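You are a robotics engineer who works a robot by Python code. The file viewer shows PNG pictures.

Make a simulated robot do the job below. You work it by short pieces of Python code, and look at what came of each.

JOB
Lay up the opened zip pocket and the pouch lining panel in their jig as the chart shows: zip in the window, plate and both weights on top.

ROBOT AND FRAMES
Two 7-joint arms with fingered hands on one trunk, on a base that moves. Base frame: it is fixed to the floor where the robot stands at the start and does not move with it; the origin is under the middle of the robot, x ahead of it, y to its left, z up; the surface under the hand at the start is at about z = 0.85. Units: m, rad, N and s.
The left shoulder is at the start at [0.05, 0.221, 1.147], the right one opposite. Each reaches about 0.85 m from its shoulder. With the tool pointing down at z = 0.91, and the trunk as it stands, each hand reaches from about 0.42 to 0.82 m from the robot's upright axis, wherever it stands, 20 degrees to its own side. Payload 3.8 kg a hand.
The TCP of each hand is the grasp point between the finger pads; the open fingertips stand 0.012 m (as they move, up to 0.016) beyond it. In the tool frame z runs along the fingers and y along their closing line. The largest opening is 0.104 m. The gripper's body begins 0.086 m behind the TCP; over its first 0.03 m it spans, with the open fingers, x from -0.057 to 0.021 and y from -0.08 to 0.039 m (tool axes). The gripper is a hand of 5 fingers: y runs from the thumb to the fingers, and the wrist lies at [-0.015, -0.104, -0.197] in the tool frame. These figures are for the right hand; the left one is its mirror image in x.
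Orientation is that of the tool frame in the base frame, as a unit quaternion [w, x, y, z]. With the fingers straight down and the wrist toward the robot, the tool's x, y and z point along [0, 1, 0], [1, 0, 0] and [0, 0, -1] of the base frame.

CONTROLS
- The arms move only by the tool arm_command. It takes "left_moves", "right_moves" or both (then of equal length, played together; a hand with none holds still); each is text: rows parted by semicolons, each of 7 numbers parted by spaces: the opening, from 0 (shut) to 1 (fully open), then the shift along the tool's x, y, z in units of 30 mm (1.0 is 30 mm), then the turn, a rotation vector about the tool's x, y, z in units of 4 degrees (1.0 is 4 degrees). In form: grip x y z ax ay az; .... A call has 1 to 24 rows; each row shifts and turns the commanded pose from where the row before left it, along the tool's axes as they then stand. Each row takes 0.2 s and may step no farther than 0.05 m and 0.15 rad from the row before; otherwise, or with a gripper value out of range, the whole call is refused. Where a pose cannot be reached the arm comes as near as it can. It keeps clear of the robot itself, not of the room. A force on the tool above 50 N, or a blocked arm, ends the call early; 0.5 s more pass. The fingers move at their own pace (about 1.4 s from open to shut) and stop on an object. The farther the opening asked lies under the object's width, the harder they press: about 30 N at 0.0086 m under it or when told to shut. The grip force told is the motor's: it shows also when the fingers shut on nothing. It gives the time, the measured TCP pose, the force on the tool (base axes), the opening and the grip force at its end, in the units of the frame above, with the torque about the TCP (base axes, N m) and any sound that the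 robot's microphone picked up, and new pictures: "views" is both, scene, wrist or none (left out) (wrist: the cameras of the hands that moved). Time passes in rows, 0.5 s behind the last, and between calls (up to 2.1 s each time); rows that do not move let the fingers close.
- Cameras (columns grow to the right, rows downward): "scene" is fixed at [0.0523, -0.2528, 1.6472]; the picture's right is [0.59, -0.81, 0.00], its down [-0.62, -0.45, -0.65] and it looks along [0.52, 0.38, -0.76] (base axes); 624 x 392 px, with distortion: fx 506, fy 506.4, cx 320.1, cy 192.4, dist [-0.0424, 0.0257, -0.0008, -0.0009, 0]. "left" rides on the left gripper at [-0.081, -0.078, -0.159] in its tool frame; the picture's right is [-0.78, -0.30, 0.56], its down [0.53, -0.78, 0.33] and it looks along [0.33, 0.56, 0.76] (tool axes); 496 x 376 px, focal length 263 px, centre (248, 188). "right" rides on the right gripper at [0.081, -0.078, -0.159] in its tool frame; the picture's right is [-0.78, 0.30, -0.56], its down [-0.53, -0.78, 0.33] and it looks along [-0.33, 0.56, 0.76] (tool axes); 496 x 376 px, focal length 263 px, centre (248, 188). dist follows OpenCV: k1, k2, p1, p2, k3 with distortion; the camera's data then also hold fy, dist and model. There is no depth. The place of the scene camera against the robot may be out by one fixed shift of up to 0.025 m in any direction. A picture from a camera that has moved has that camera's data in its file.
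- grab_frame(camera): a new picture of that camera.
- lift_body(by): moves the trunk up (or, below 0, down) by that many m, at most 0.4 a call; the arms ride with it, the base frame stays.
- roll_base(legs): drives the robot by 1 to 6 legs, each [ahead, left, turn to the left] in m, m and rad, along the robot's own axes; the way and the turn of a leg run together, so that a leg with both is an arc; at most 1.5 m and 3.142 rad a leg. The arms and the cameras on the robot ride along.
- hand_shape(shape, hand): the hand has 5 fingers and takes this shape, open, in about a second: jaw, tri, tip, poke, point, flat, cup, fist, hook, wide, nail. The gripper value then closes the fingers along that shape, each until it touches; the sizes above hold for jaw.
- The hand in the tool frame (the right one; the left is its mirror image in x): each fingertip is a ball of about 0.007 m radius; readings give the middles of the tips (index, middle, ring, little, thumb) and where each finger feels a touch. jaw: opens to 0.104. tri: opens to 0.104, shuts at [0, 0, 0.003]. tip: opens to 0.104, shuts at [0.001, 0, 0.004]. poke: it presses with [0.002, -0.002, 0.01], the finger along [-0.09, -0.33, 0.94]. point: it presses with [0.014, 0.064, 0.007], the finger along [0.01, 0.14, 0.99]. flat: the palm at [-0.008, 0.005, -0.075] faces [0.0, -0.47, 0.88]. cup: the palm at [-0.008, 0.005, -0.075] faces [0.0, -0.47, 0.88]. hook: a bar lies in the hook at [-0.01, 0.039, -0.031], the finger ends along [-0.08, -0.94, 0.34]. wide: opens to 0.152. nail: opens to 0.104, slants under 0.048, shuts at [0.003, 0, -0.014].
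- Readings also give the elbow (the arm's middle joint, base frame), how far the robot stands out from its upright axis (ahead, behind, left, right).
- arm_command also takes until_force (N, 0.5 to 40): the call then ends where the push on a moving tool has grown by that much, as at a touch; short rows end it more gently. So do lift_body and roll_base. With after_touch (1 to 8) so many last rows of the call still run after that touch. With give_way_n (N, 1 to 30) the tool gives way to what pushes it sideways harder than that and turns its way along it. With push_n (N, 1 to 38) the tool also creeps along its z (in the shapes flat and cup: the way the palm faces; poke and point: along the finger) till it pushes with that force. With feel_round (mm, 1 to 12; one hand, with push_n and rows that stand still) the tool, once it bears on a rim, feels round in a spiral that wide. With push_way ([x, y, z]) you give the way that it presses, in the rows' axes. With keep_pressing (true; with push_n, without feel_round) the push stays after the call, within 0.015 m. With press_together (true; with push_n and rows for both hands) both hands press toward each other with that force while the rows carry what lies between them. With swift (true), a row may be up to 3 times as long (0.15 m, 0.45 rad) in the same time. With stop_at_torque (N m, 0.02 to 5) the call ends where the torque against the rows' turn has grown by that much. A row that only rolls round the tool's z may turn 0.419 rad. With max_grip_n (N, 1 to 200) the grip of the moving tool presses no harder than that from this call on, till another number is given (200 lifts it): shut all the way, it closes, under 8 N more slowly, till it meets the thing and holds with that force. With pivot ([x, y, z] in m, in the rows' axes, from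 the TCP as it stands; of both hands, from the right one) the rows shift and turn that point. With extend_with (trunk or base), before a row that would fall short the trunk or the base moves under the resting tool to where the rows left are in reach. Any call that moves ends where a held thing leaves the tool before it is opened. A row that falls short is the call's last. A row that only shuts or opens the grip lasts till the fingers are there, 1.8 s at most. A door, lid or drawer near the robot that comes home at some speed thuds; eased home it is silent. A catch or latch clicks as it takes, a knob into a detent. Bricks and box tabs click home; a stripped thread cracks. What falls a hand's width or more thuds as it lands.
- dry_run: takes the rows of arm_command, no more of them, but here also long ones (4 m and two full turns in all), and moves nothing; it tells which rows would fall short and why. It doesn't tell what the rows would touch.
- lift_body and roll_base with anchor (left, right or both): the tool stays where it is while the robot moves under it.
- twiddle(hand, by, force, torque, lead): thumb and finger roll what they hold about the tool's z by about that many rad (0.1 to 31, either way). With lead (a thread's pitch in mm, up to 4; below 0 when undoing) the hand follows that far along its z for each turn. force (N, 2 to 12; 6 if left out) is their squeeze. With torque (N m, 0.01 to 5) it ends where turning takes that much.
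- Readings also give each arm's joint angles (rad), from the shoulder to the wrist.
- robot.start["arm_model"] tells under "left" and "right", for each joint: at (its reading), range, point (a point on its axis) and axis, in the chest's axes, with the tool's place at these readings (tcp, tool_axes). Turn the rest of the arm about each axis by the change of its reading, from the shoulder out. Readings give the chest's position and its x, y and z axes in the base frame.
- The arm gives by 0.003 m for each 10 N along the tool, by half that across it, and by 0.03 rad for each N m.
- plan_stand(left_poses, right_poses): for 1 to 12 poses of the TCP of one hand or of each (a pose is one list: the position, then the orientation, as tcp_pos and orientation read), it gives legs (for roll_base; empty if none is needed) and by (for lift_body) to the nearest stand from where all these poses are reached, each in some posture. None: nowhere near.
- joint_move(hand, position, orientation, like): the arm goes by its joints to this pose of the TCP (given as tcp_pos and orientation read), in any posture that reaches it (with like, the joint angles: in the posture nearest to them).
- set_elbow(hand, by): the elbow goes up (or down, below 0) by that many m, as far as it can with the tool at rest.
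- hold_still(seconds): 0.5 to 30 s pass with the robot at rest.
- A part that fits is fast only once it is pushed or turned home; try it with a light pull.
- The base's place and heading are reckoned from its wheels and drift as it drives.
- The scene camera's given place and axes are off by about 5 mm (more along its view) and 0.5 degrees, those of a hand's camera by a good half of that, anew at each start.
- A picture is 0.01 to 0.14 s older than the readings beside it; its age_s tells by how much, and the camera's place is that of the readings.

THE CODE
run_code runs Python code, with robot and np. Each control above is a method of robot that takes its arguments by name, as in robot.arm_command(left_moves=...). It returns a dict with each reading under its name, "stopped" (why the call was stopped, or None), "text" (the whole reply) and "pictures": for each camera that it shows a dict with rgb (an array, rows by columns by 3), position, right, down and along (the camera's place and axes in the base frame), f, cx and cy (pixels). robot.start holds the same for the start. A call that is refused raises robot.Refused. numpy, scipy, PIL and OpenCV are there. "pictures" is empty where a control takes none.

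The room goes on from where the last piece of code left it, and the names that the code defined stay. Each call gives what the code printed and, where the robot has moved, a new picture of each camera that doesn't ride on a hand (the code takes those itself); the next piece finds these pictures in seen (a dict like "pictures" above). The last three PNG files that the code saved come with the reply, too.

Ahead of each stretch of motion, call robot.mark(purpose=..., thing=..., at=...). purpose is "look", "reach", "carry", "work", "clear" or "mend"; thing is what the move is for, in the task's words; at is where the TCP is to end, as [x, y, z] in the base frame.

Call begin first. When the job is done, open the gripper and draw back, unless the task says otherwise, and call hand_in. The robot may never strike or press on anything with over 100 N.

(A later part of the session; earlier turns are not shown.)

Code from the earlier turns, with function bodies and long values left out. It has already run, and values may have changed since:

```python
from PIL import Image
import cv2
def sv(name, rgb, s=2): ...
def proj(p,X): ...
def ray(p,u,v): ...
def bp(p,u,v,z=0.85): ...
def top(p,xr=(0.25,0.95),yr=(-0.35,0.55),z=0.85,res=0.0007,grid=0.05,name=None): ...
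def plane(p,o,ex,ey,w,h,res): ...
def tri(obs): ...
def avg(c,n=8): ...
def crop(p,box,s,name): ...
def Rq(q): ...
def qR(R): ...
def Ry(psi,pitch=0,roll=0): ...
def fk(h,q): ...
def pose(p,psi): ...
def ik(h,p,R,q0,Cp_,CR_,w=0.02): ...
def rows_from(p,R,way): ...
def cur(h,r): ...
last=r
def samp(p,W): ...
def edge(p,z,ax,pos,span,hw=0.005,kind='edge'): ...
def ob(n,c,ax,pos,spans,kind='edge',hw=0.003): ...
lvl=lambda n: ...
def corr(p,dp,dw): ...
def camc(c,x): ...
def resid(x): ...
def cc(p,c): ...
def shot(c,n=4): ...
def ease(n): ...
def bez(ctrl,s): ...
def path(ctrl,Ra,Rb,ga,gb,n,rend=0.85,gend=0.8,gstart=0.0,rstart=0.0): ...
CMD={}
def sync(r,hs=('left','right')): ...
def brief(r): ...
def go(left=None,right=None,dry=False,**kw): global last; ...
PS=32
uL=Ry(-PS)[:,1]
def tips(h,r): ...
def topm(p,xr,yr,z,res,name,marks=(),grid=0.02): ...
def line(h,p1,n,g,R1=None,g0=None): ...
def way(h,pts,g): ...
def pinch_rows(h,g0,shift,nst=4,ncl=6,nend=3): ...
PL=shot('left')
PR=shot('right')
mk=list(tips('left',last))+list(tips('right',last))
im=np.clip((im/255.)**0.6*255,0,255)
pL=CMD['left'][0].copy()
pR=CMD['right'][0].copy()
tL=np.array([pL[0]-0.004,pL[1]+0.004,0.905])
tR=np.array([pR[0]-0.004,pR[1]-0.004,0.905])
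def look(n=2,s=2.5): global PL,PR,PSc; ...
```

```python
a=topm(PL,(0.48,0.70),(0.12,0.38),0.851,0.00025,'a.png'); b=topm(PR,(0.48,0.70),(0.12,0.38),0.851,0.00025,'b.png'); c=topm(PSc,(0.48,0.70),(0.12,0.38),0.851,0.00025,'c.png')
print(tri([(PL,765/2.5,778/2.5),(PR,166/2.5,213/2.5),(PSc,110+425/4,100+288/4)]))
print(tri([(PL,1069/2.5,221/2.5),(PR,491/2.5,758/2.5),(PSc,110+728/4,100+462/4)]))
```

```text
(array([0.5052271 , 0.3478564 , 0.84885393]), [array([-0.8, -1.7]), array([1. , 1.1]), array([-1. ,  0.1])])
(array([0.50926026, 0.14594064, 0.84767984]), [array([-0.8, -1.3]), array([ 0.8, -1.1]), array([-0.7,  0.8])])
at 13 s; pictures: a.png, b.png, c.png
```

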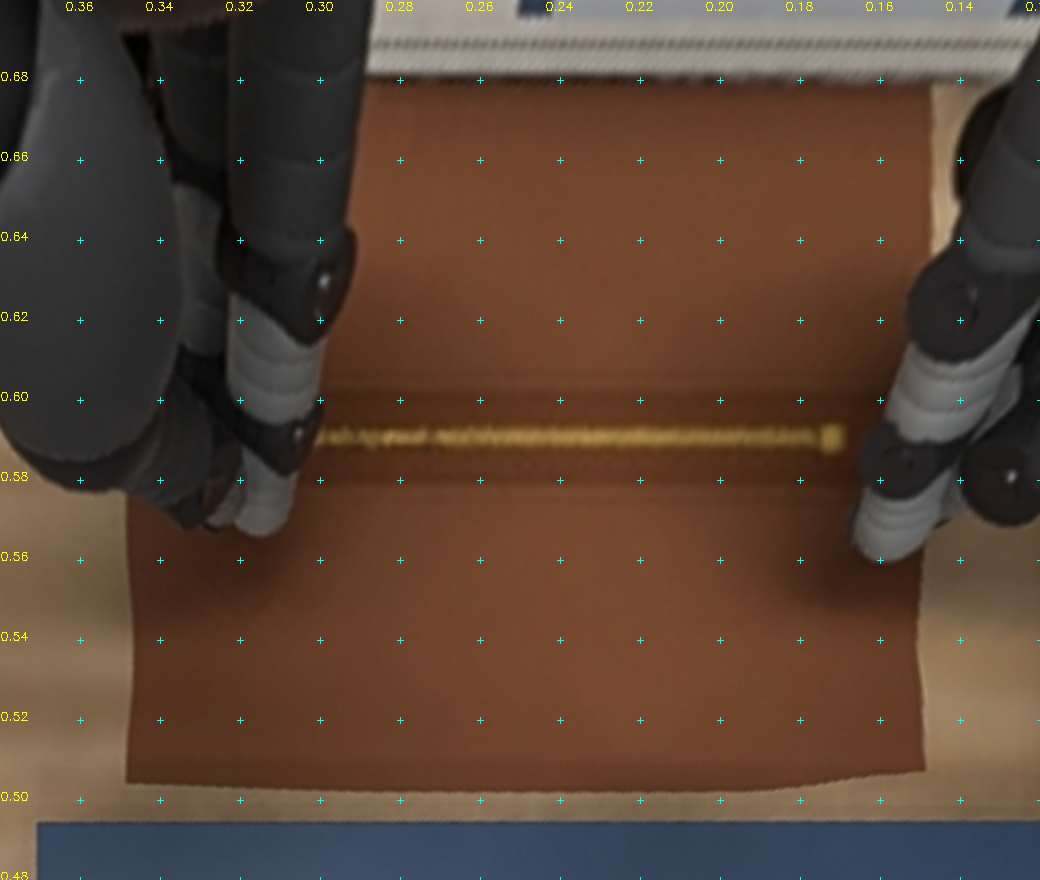

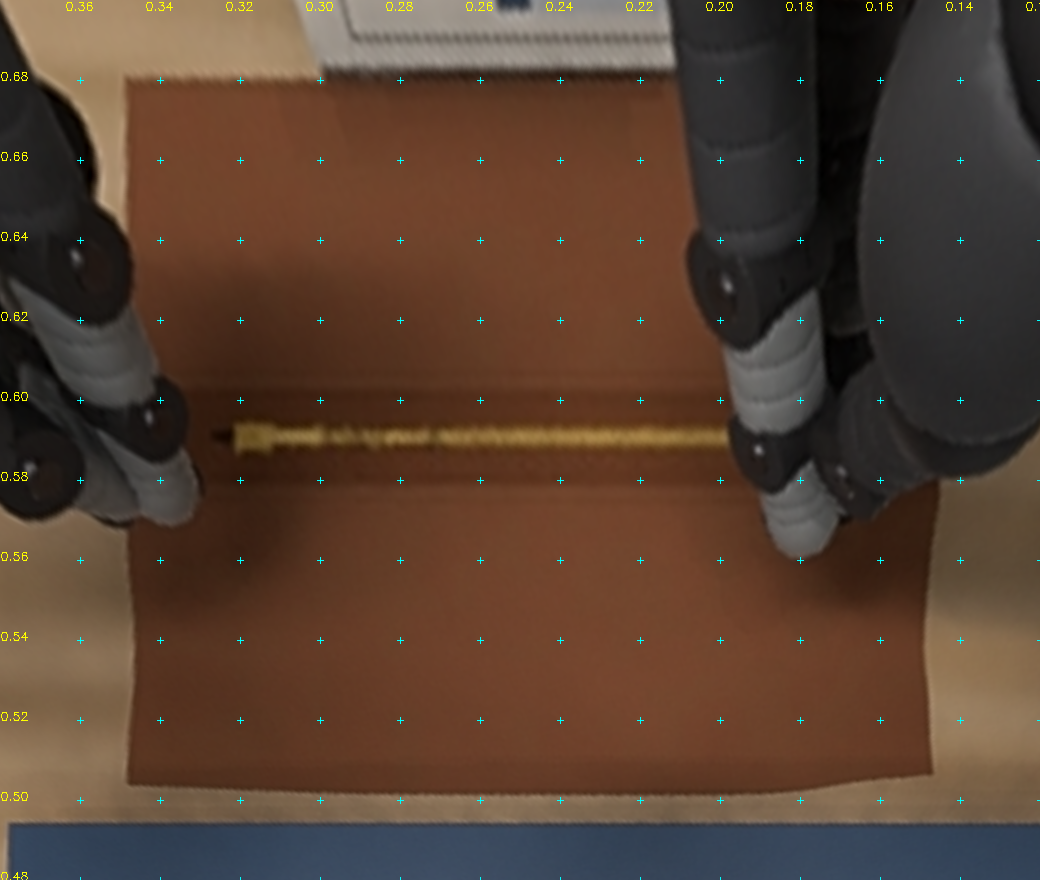

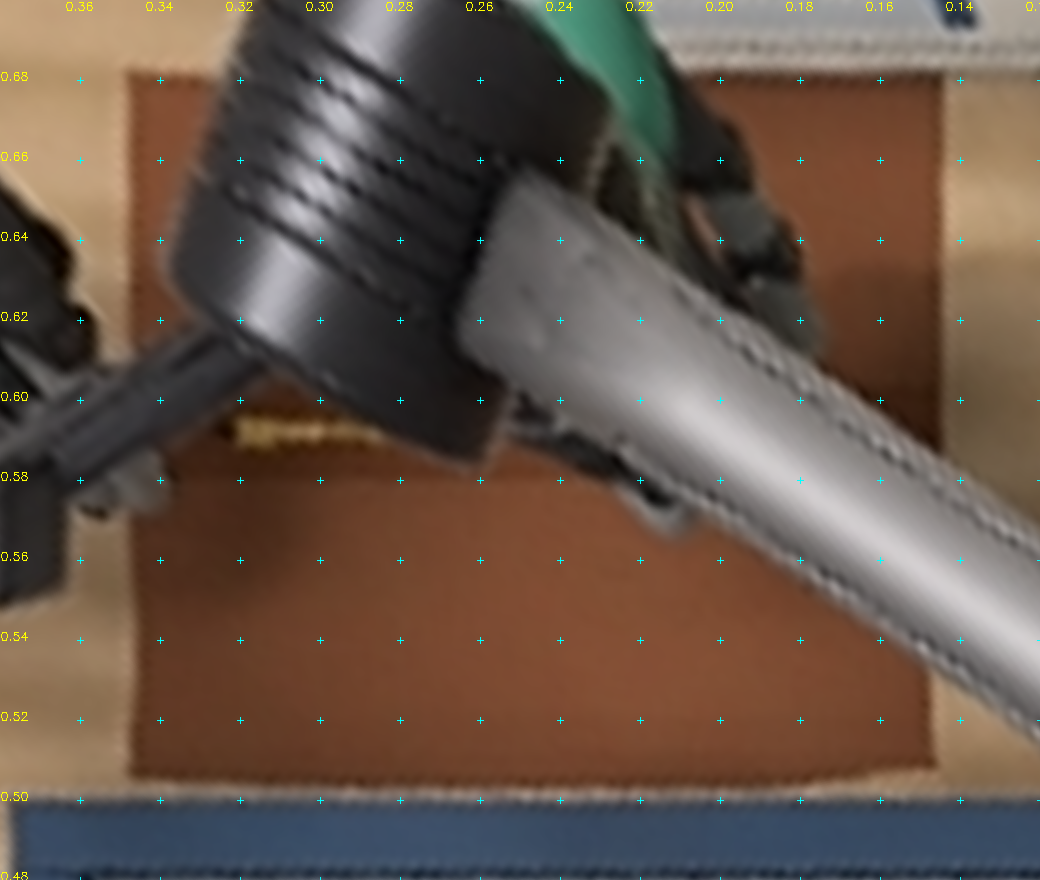

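```python
PL=shot('left',16); PR=shot('right',16)
for p,nm in ((PL,'a.png'),(PR,'b.png')):
    im=top(p,(0.48,0.70),(0.12,0.38),0.851,0.0003,0).astype(float)
    g=im[...,0]; bl=cv2.GaussianBlur(g,(0,0),40)
    Image.fromarray(np.clip((g-85)*5,0,255).astype(np.uint8)).save(nm)
```

```text
at 17 s; pictures: a.png, b.png
```

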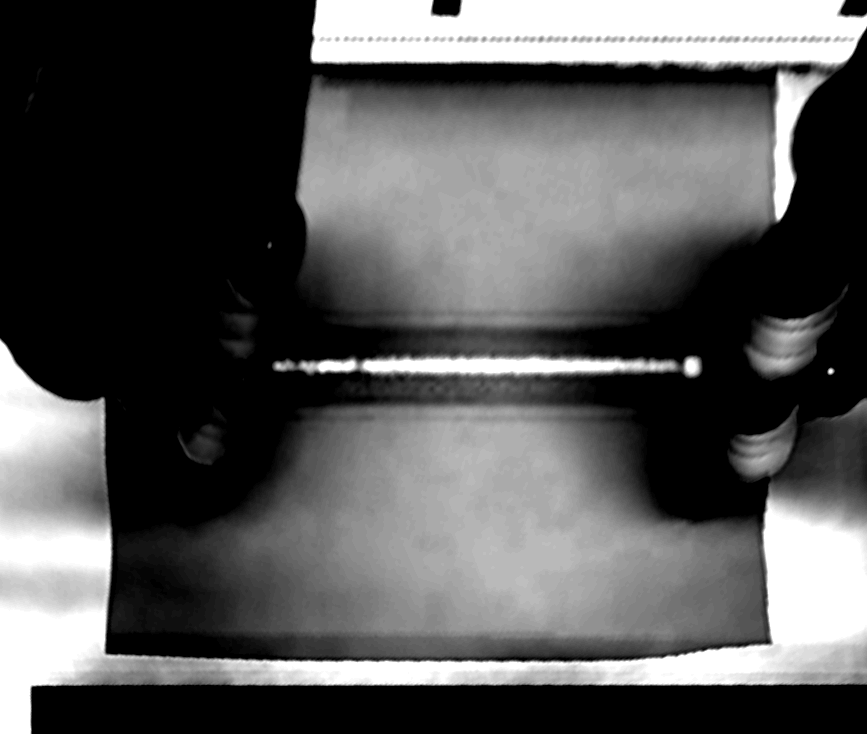

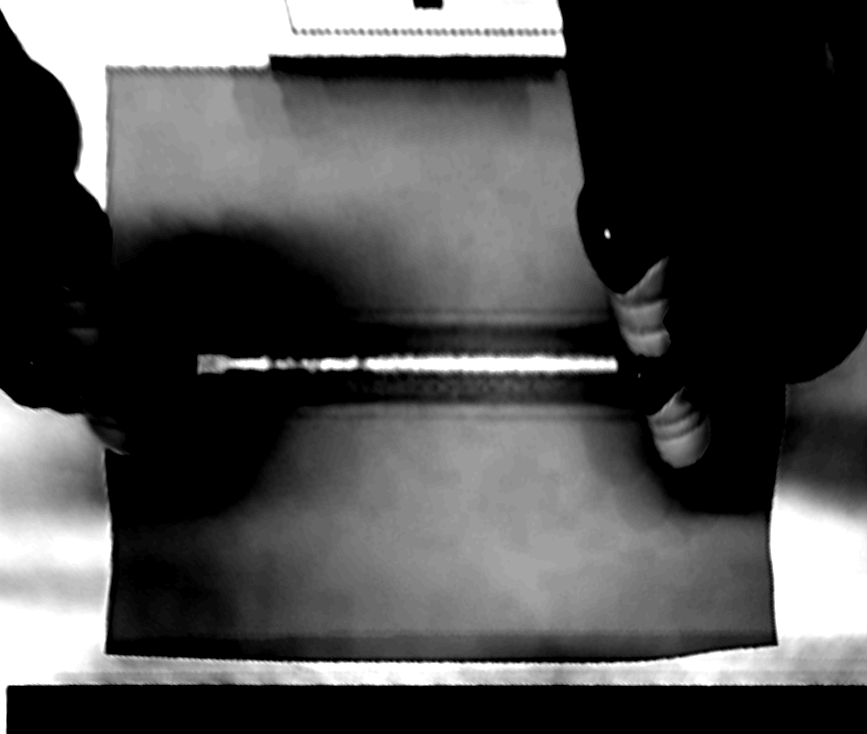

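```python
robot.mark(purpose='mend',thing='zip pocket',at=[0.541,0.315,0.863])
r=robot.hand_shape(shape='tip',hand='right'); last=r; brief(r)
cL=np.array([0.5415,0.315,0]); cR=np.array([0.5415,0.181,0])
zs=[0.899,0.892,0.882,0.873,0.867,0.864,0.861,0.858]
CMD['left']=(CMD['left'][0],Ry(-PS)); CMD['right']=(CMD['right'][0],Ry(PS))
r=go(way('left',[[cL[0],cL[1],z] for z in zs],0.53),way('right',[[cR[0],cR[1],z] for z in zs],0.53),until_force=3)
print(r['text'])
```

```text
stopped: None t 17.5
left [0.546  0.3196 0.9013] yaw -32.1 z [-0.001 -0.003 -1.   ] F [-0.1, -0.4, 0.4] T [-0.02, 0.02, 0.01] w 0.0 gf 29.3
   tips [[-0.0039, 0.0009, 0.0023], [0.0129, 0.0016, 0.003], [0.0269, 0.0041, 0.0001], [0.0424, 0.0054, -0.0121], [0.0016, 0.0097, -0.0036]] q [0.993, 0.656, -0.59, 1.445, 1.031, -1.272, -0.166]
right [0.5443 0.1793 0.9019] yaw 31.9 z [-0.002 -0.003 -1.   ] F [-0.4, -0.1, -0.2] T [0.04, 0.01, -0.04] w 0.0958 gf 0.0
   tips [[0.0014, 0.053, 0.0038], [-0.0081, -0.005, -0.0436], [-0.0252, -0.0087, -0.0522], [-0.0361, -0.0108, -0.058], [-0.001, -0.0498, 0.0031]] q [1.518, 0.173, -1.417, 1.164, -2.084, 1.023, -2.648]
stopped: stopped in row 8 (right hand): the force on the tool changed by as much as was asked; the commanded pose now lies on the row's line, as far along as the tool got t 20.3
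left [0.5419 0.3148 0.8639] yaw -32.1 z [-0.001 -0.003 -1.   ] F [0.0, 0.1, 2.1] T [0.0, -0.03, 0.02] w 0.055 gf 0.1
   tips [[-0.0061, 0.0357, 0.004], [0.0109, 0.0336, 0.0041], [0.0281, 0.035, 0.0003], [0.0428, 0.0371, -0.012], [-0.0001, -0.0359, 0.0033]] q [0.922, 0.649, -0.602, 1.44, 1.004, -1.196, -0.175]
right [0.5413 0.18   0.862 ] yaw 31.9 z [-0.002 -0.003 -1.   ] F [0.2, 0.2, 0.9] T [-0.01, 0.02, 0.0] w 0.0557 gf 0.0
   tips [[-0.0003, 0.0336, 0.0041], [-0.009, -0.0047, -0.0469], [-0.0251, -0.0074, -0.055], [-0.0356, -0.0083, -0.0619], [-0.0006, -0.0359, 0.0028]] q [1.463, 0.169, -1.456, 1.148, -2.126, 0.956, -2.627]
   right_touch [[0.0033, 0.0372, 0.0113], None, None, None, None]
   left joints allow a turn about the tool's z of [1.222, -2.443]
   right joints allow a turn about the tool's z of [1.222, -0.175]
   stopped in row 8 (right hand) the force on the tool changed by as much as was asked; the commanded pose now lies on the row's line, as far along as the tool got
clock: 20.3
left_tcp_pos: [0.5419, 0.3148, 0.8639]
left_orientation: [0.001, 0.875, 0.484, -0.001]
left_force: [0.0, 0.1, 2.1]
left_ft_torque: [0.0, -0.03, 0.02]
left_gripper_width: 0.055
left_grasp_force: 0.1
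left_shape: jaw
left_fingertips: [[-0.0061, 0.0357, 0.004], [0.0109, 0.0336, 0.0041], [0.0281, 0.035, 0.0003], [0.0428, 0.0371, -0.012], [-0.0001, -0.0359, 0.0033]]
left_joint angles: [0.922, 0.649, -0.602, 1.44, 1.004, -1.196, -0.175]
left_elbow: [0.155, 0.4844, 0.9921]
right_tcp_pos: [0.5413, 0.18, 0.862]
right_orientation: [0.0, 0.485, 0.874, -0.002]
right_force: [0.2, 0.2, 0.9]
right_ft_torque: [-0.01, 0.02, 0.0]
right_gripper_width: 0.0557
right_grasp_force: 0.0
right_shape: tip
right_fingertips: [[-0.0003, 0.0336, 0.0041], [-0.009, -0.0047, -0.0469], [-0.0251, -0.0074, -0.055], [-0.0356, -0.0083, -0.0619], [-0.0006, -0.0359, 0.0028]]
right_touch: [[0.0033, 0.0372, 0.0113], -, -, -, -]
right_joint angles: [1.463, 0.169, -1.456, 1.148, -2.126, 0.956, -2.627]
right_elbow: [0.2507, -0.1432, 1.0761]
left joints allow a turn about the tool's z of: [1.222, -2.443]
right joints allow a turn about the tool's z of: [1.222, -0.175]
trunk travel left (down, up): [-0.226, 0.231]
robot x, y, heading: [-0.0855, 0.1002, 0.002]
stands out: [0.697, 0.383, 0.462, 0.351]
chest position: [-0.0732, 0.1, 1.1517]
chest axes: [[0.9902, 0.0001, -0.14], [-0.0001, 1.0, 0.0], [0.14, 0.0, 0.9902]]
stopped in row 8 (right hand): the force on the tool changed by as much as was asked; the commanded pose now lies on the row's line, as far along as the tool got
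at 20 s; pictures: scene
```

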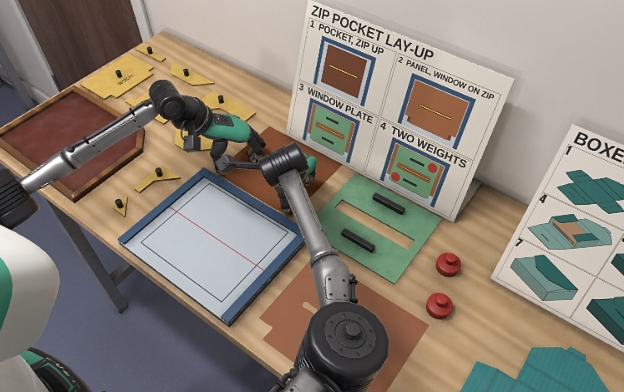

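```python
robot.mark(purpose='work',thing='zip pocket',at=[0.5415,0.315,0.862])
wl=[(0.53,CMD['left'][0],Ry(-PS,-1.5))]*5+[(0.22,CMD['left'][0],Ry(-PS,-1.5))]*3
wr=[(0.53,CMD['right'][0],Ry(PS,-1.5))]*5+[(0.22,CMD['right'][0],Ry(PS,-1.5))]*3
r=go(wl,wr,push_n=9,keep_pressing=True)
look(1)
```

```text
stopped: None t 23.8
left [0.5413 0.3132 0.8628] yaw -31.9 z [ 0.032 -0.017 -0.999] F [3.1, -2.0, 12.3] T [0.08, 0.17, 0.03] w 0.0251 gf 0.1
   tips [[-0.0063, 0.0242, 0.0054], [0.0109, 0.0202, 0.0043], [0.0279, 0.0185, 0.0002], [0.0426, 0.0212, -0.0116], [-0.0008, -0.0206, 0.0028]] q [0.897, 0.66, -0.59, 1.459, 1.005, -1.161, -0.176]
right [0.5403 0.1799 0.8608] yaw 31.9 z [ 0.031  0.019 -0.999] F [0.0, 1.8, 10.3] T [0.02, 0.05, 0.0] w 0.0096 gf 0.7
   tips [[0.0014, 0.0033, 0.0025], [-0.0085, -0.0047, -0.0494], [-0.025, -0.0052, -0.0584], [-0.0356, -0.0074, -0.064], [0.0002, -0.0092, 0.0008]] q [1.449, 0.188, -1.461, 1.18, -2.161, 0.918, -2.597]
   left_mean force [0.14, -0.14, 8.58]
   left_still pressing with 9
   left_touch [None, None, None, None, [-0.0044, -0.024, 0.0113]]
   right_mean force [-0.2, 0.09, 8.0]
   right_still pressing with 9
   right_touch [None, None, None, None, [0.0036, -0.0112, 0.0101]]
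   left joints allow a turn about the tool's z of [1.222, -2.618]
   right joints allow a turn about the tool's z of [1.396, -0.175]
at 24 s; pictures: scene, a.png, b.png, c.png
```

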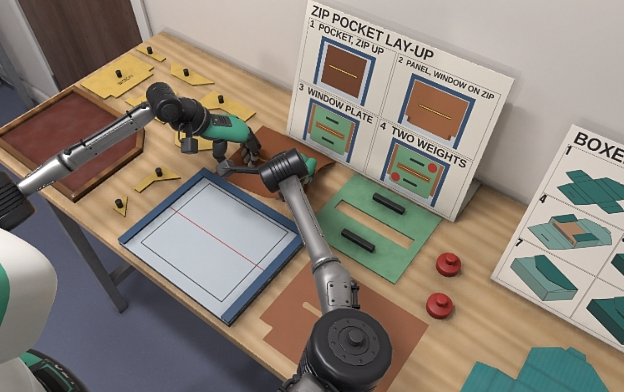

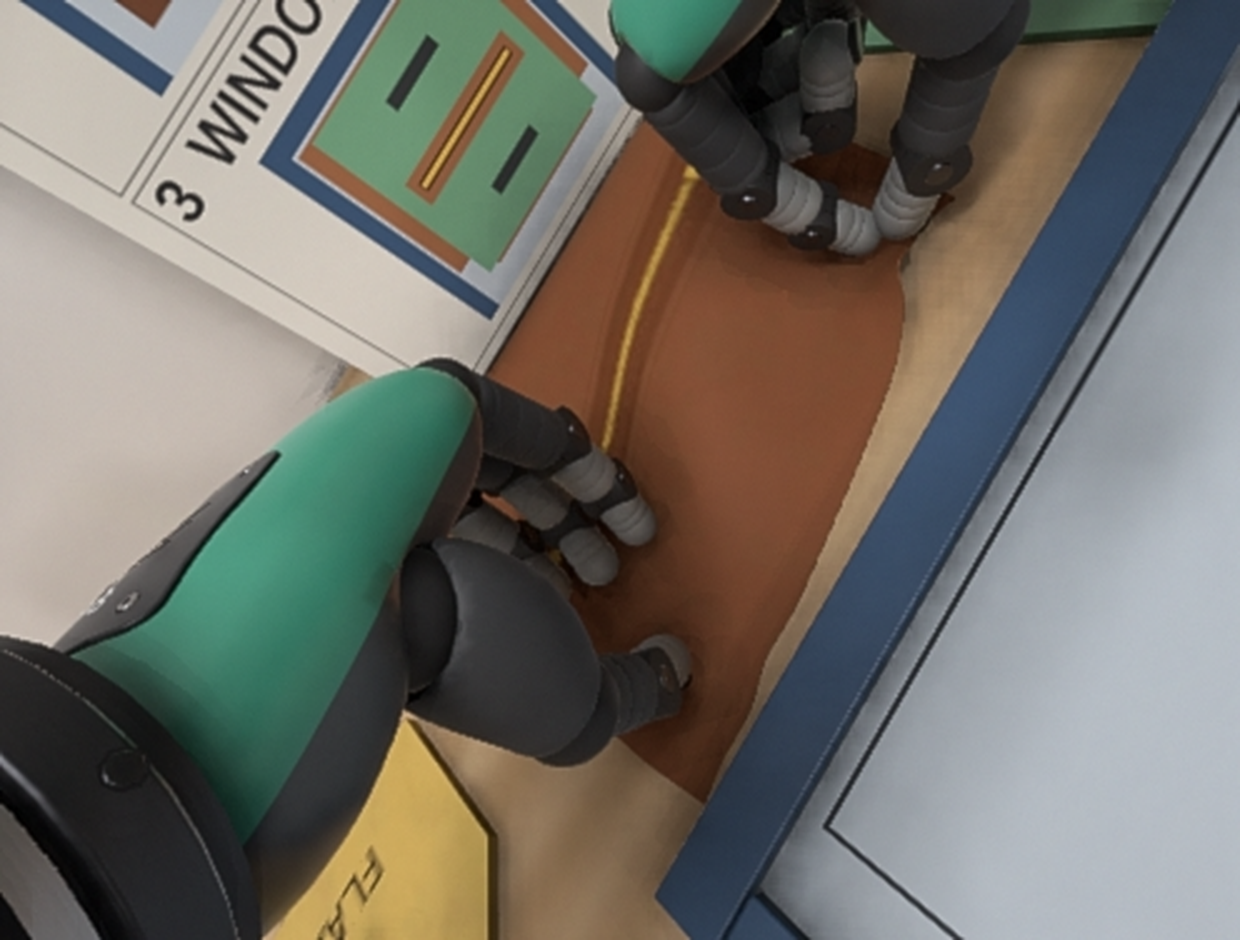

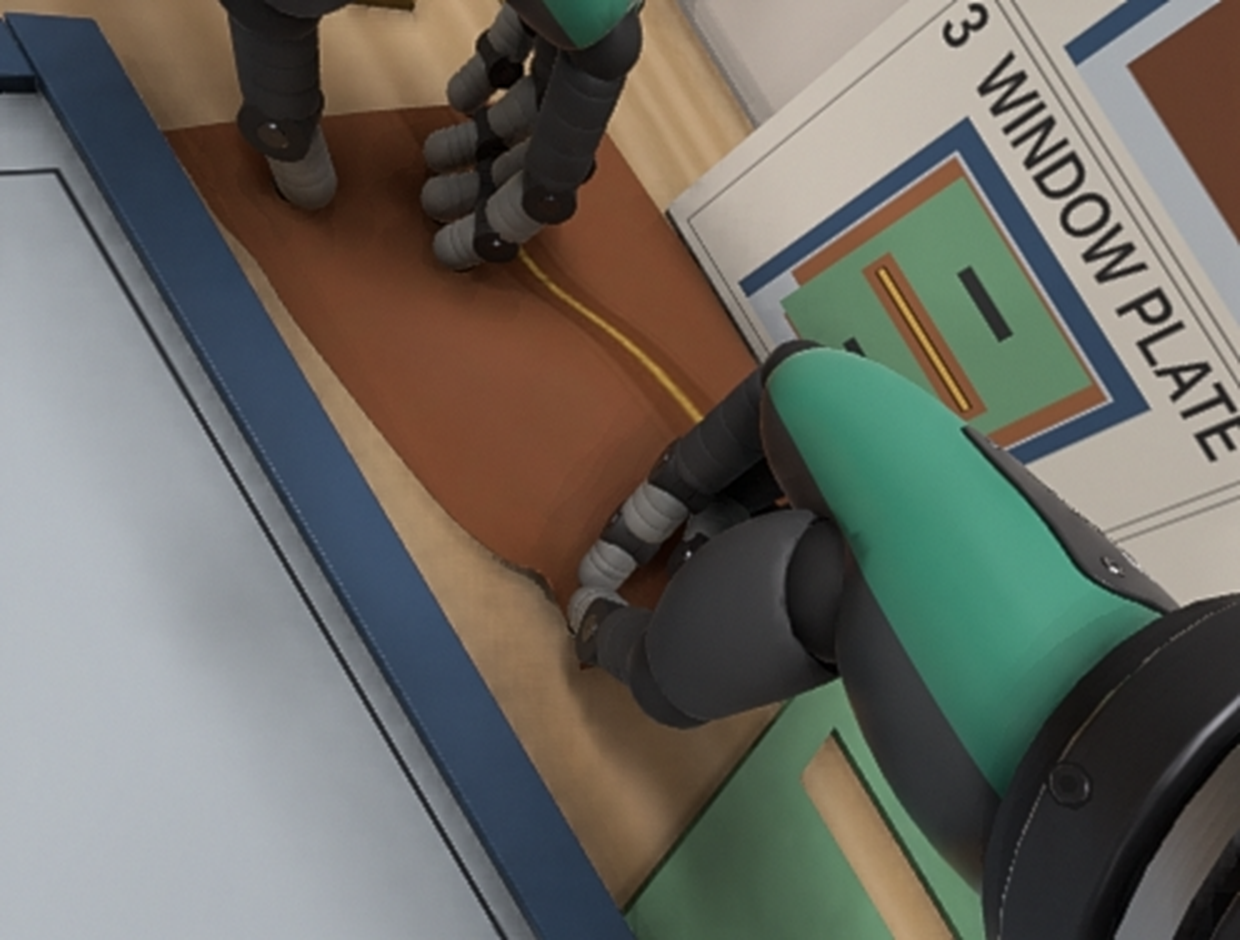

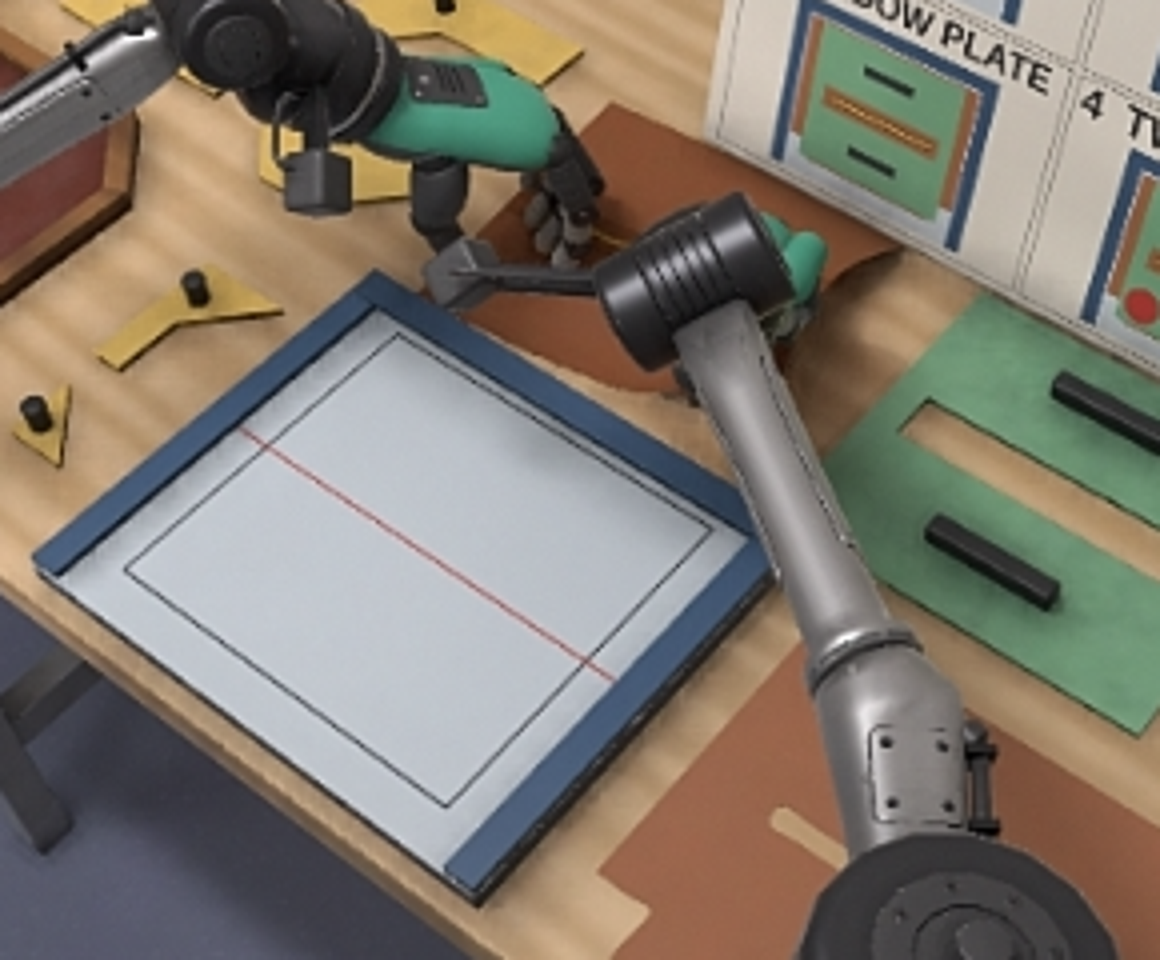

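```python
PL=shot('left',3); PR=shot('right',3); PSc=shot('scene',3)
mk=list(tips('left',last))+[tips('right',last)[0],tips('right',last)[4]]
a=topm(PL,(0.48,0.70),(0.12,0.39),0.851,0.0004,None,mk); b=topm(PR,(0.48,0.70),(0.12,0.39),0.851,0.0004,None,mk); c=topm(PSc,(0.48,0.70),(0.12,0.39),0.851,0.0004,None,mk)
Image.fromarray(np.vstack([np.hstack([a,b]),np.hstack([c,c*0])])).save('a.png')
def gam(im,g=0.65): return np.clip((im/255.)**g*255,0,255).astype(np.uint8)
sv('b.png',gam(np.hstack([PL['rgb'][30:150,280:400],PR['rgb'][180:300,170:290]])),6)
sv('c.png',gam(np.hstack([PL['rgb'][200:330,200:330],PR['rgb'][10:140,60:190]])),5.5)
```

```text
at 24 s; pictures: a.png, b.png, c.png
```

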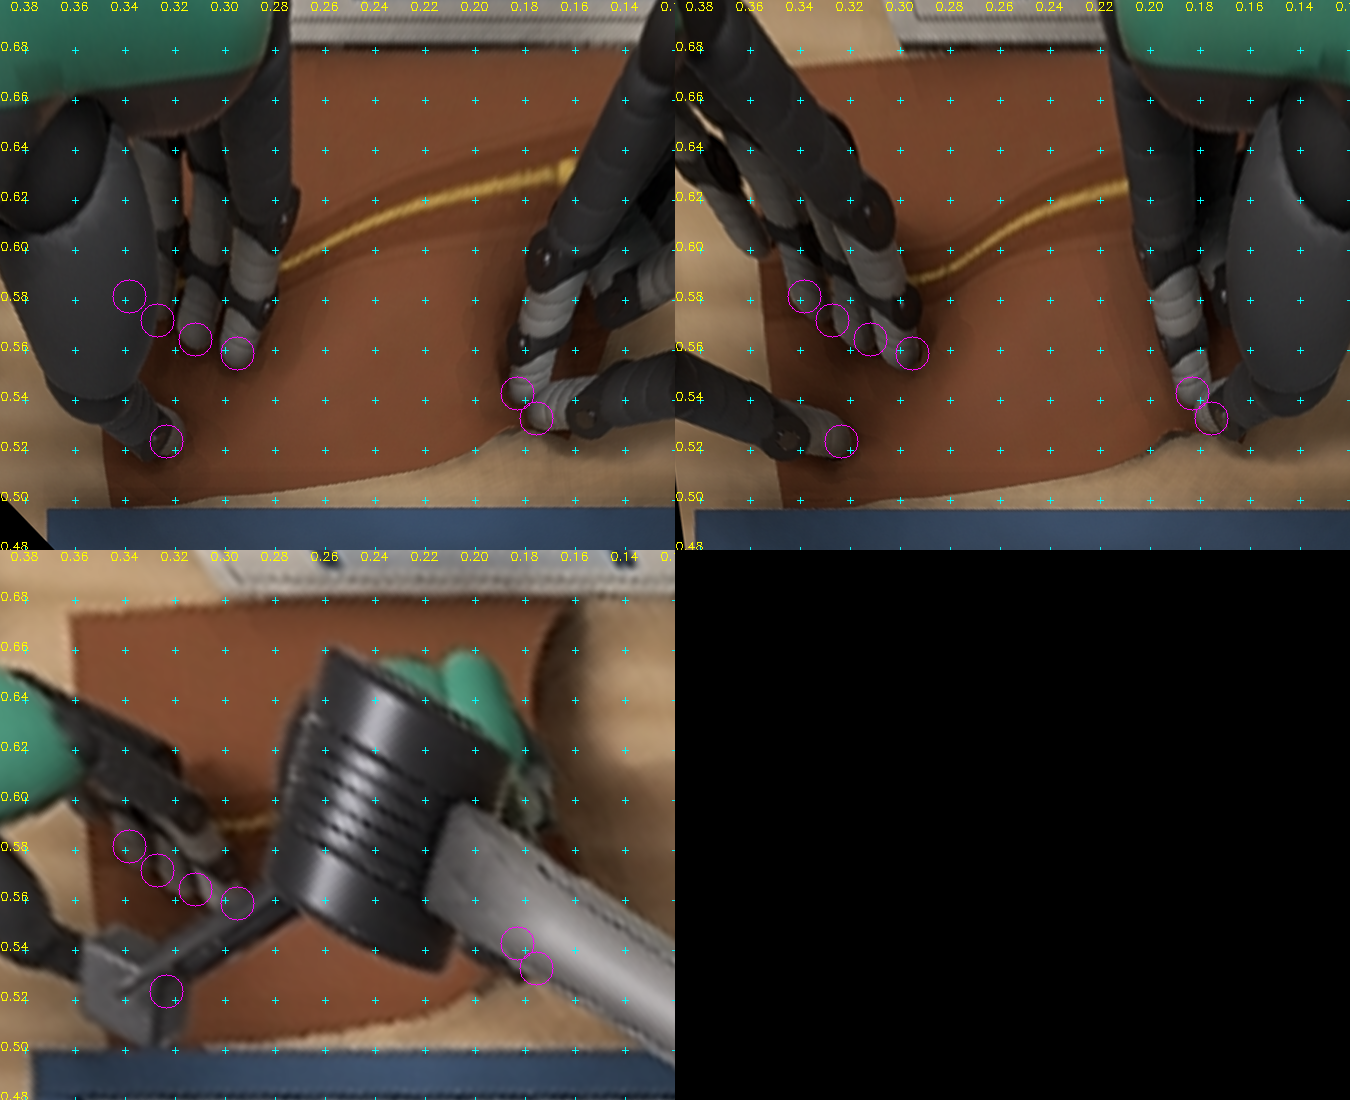

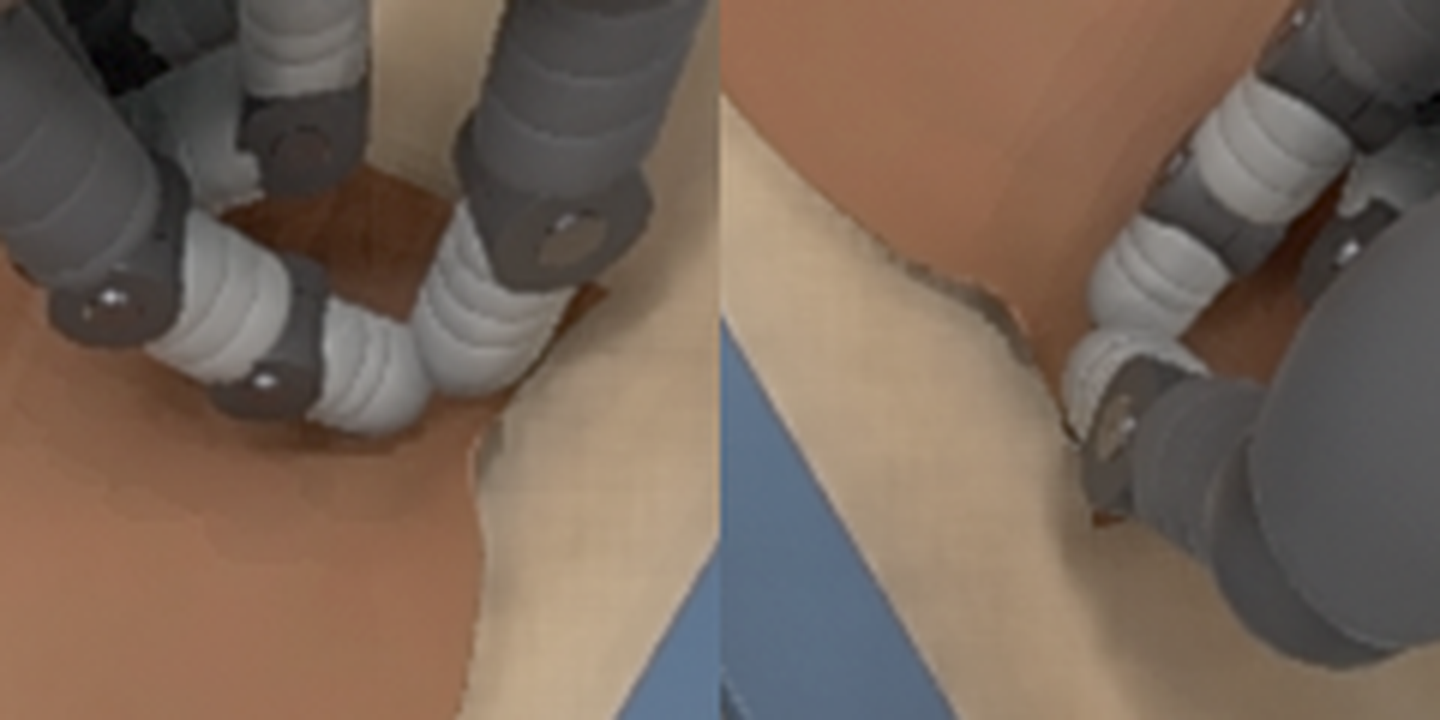

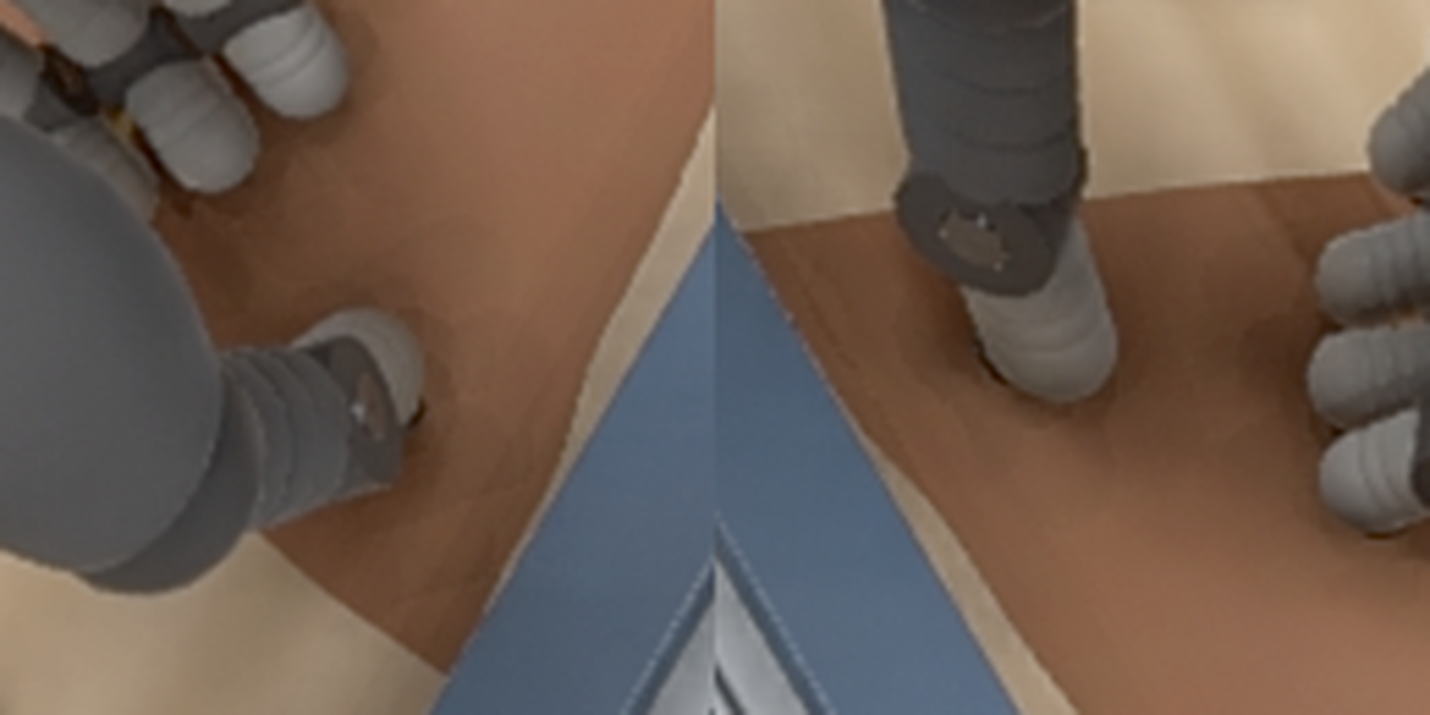

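```python
robot.mark(purpose='work',thing='zip pocket',at=[0.5415,0.315,0.862])
z='0 0 0 0 0 0 0'
r=robot.arm_command(left_moves=z+';'+z,right_moves=z+';'+z,push_n=9,max_grip_n=12); last=r; sync(r); brief(r)
look(1)
```

```text
stopped: None t 29.6
left [0.5399 0.3145 0.8625] yaw -31.8 z [ 0.026 -0.013 -1.   ] F [-1.9, -0.2, 9.9] T [0.09, 0.24, 0.01] w 0.0233 gf 0.0
   tips [[-0.0048, 0.0192, 0.0042], [0.0104, 0.019, 0.0041], [0.0279, 0.0185, 0.0002], [0.0426, 0.0212, -0.0116], [-0.0003, -0.0197, 0.0026]] q [0.897, 0.66, -0.59, 1.457, 1.005, -1.168, -0.176]
right [0.5387 0.1787 0.8616] yaw 31.9 z [ 0.026  0.018 -1.   ] F [-0.4, -0.2, 8.7] T [0.02, 0.1, -0.02] w 0.0041 gf 12.2
   tips [[0.0034, -0.0003, 0.0023], [-0.0087, -0.0018, -0.0593], [-0.025, -0.0044, -0.0648], [-0.0363, -0.0055, -0.0702], [-0.001, -0.0075, 0.001]] q [1.45, 0.188, -1.463, 1.18, -2.159, 0.92, -2.597]
   left_mean force [-2.48, 0.85, 9.47]
   left_touch [None, None, None, None, [-0.0035, -0.022, 0.0118]]
   right_mean force [-1.64, -0.07, 8.55]
   left joints allow a turn about the tool's z of [1.222, -2.618]
   right joints allow a turn about the tool's z of [1.396, -0.175]
at 30 s; pictures: scene, a.png, b.png, c.png
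```

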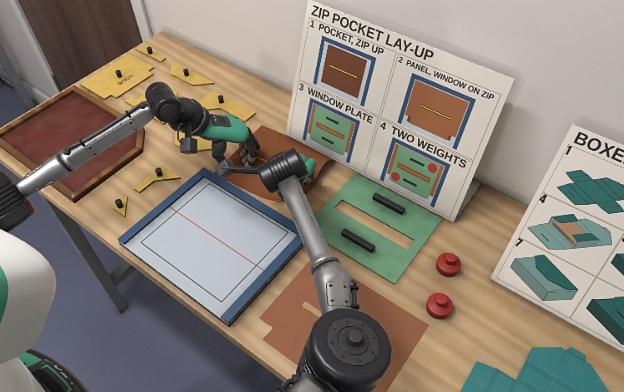

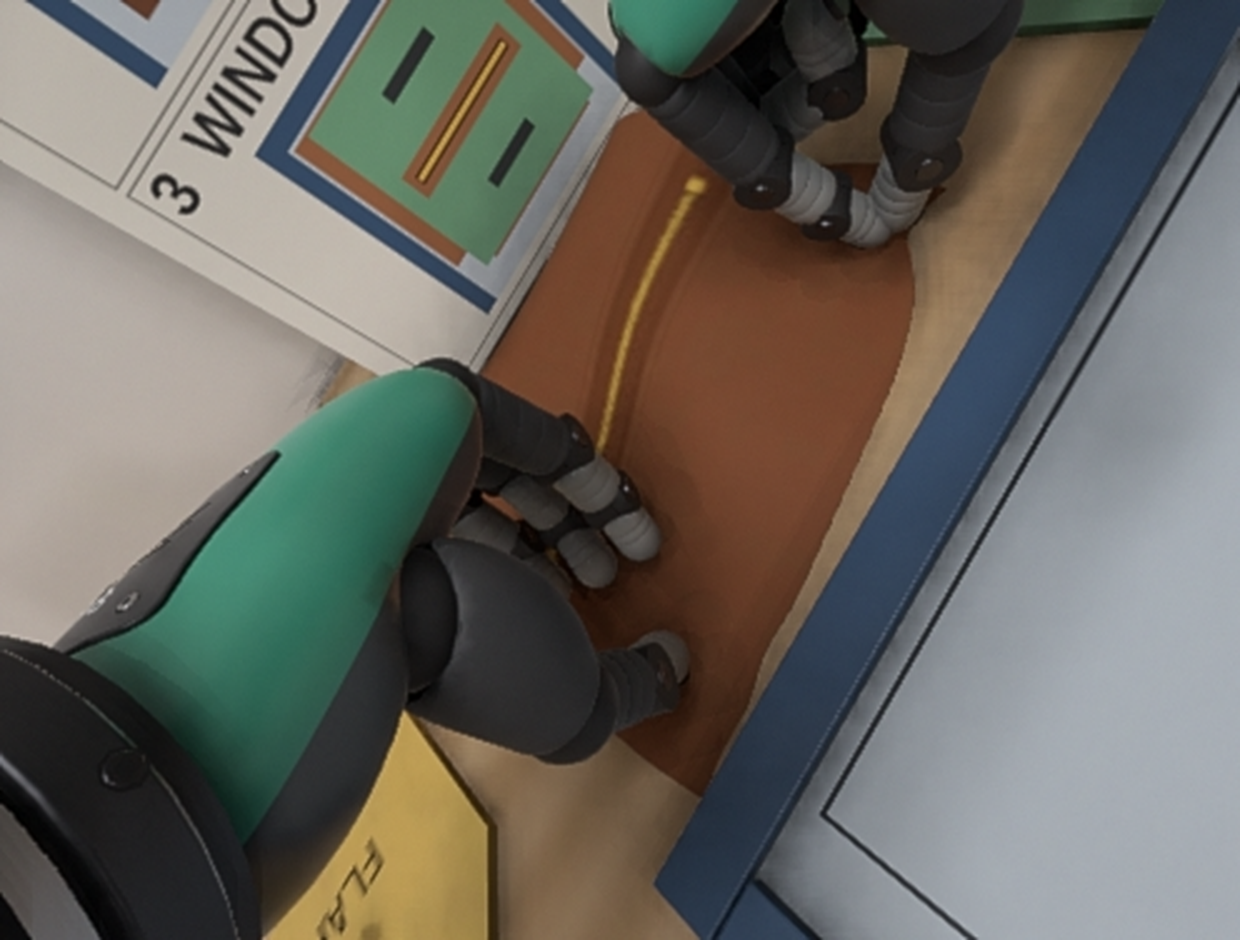

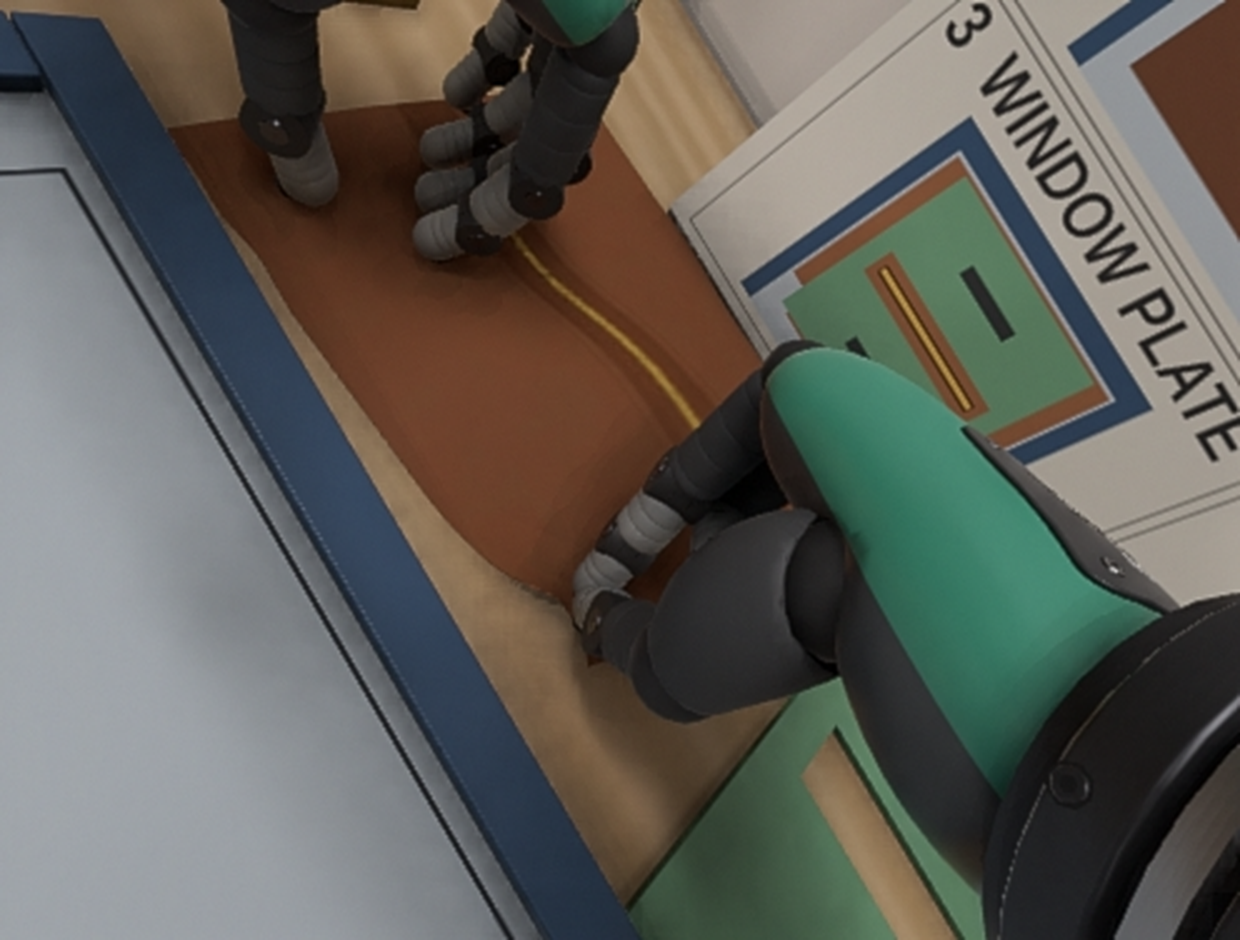

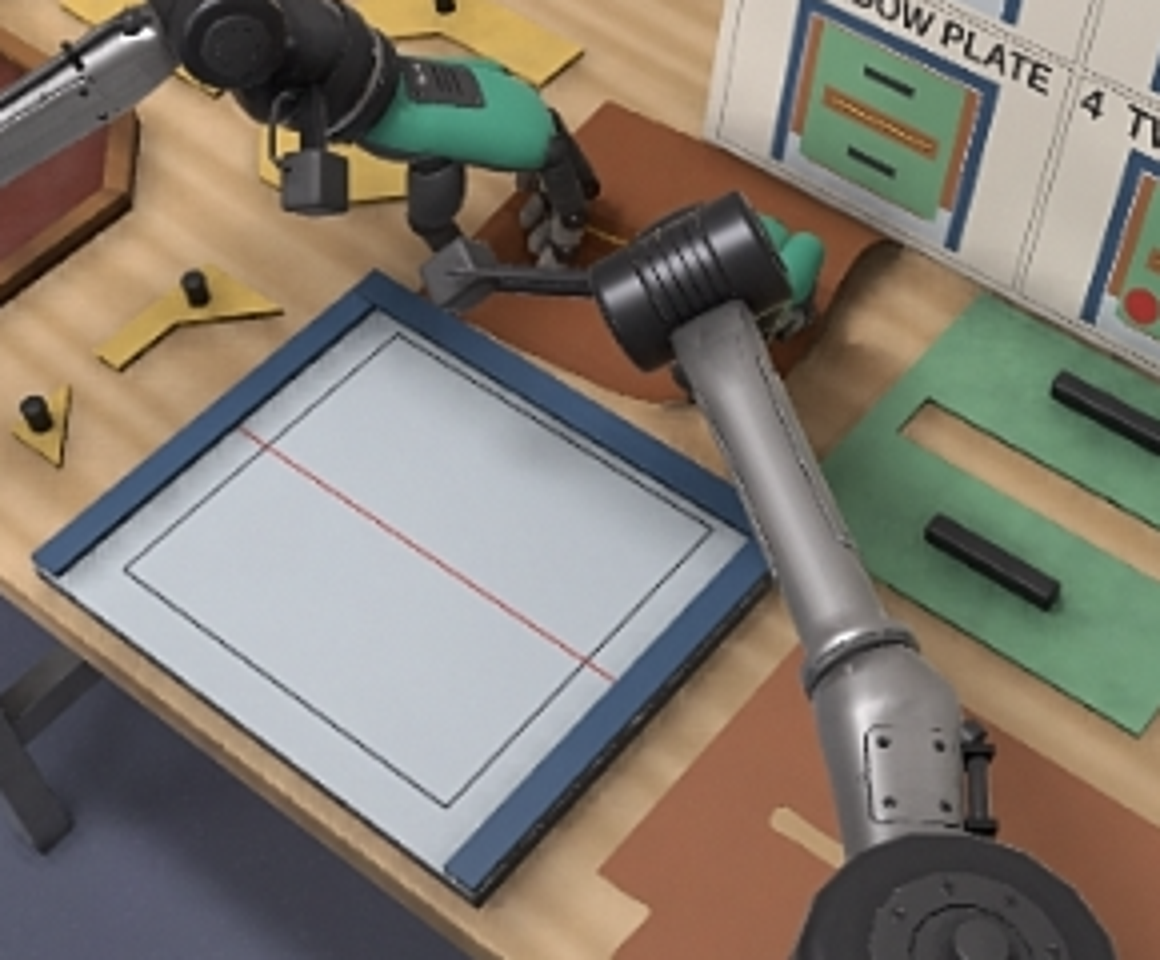

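```python
r=robot.arm_command(left_moves=';'.join([z]*4),push_n=5,max_grip_n=200); last=r; sync(r,('left',)); brief(r)
look(1)
```

```text
stopped: None t 30.6
left [0.5399 0.3143 0.8625] yaw -32.0 z [ 0.025 -0.016 -1.   ] F [-1.4, -0.4, 4.4] T [0.07, 0.1, 0.05] w 0.0233 gf 0.1
   tips [[-0.0048, 0.0192, 0.0042], [0.0104, 0.019, 0.0041], [0.0279, 0.0185, 0.0002], [0.0426, 0.0212, -0.0116], [-0.0003, -0.0197, 0.0026]] q [0.897, 0.661, -0.588, 1.461, 1.007, -1.169, -0.175]
right [0.5389 0.1787 0.8616] yaw 31.9 z [ 0.023  0.017 -1.   ] F [-2.0, -0.7, 9.7] T [-0.04, 0.08, 0.01] w 0.0041 gf 12.1
   tips [[0.0034, -0.0003, 0.0023], [-0.0087, -0.0018, -0.0593], [-0.025, -0.0044, -0.0648], [-0.0363, -0.0055, -0.0702], [-0.0007, -0.0078, 0.001]] q [1.45, 0.188, -1.463, 1.18, -2.159, 0.922, -2.597]
   left_mean force [-1.42, 0.3, 6.2]
   left_touch [None, None, None, None, [-0.0038, -0.0213, 0.0119]]
   right_mean force [-2.37, -0.14, 9.32]
   left joints allow a turn about the tool's z of [1.222, -2.618]
at 31 s; pictures: scene, a.png, b.png, c.png
```

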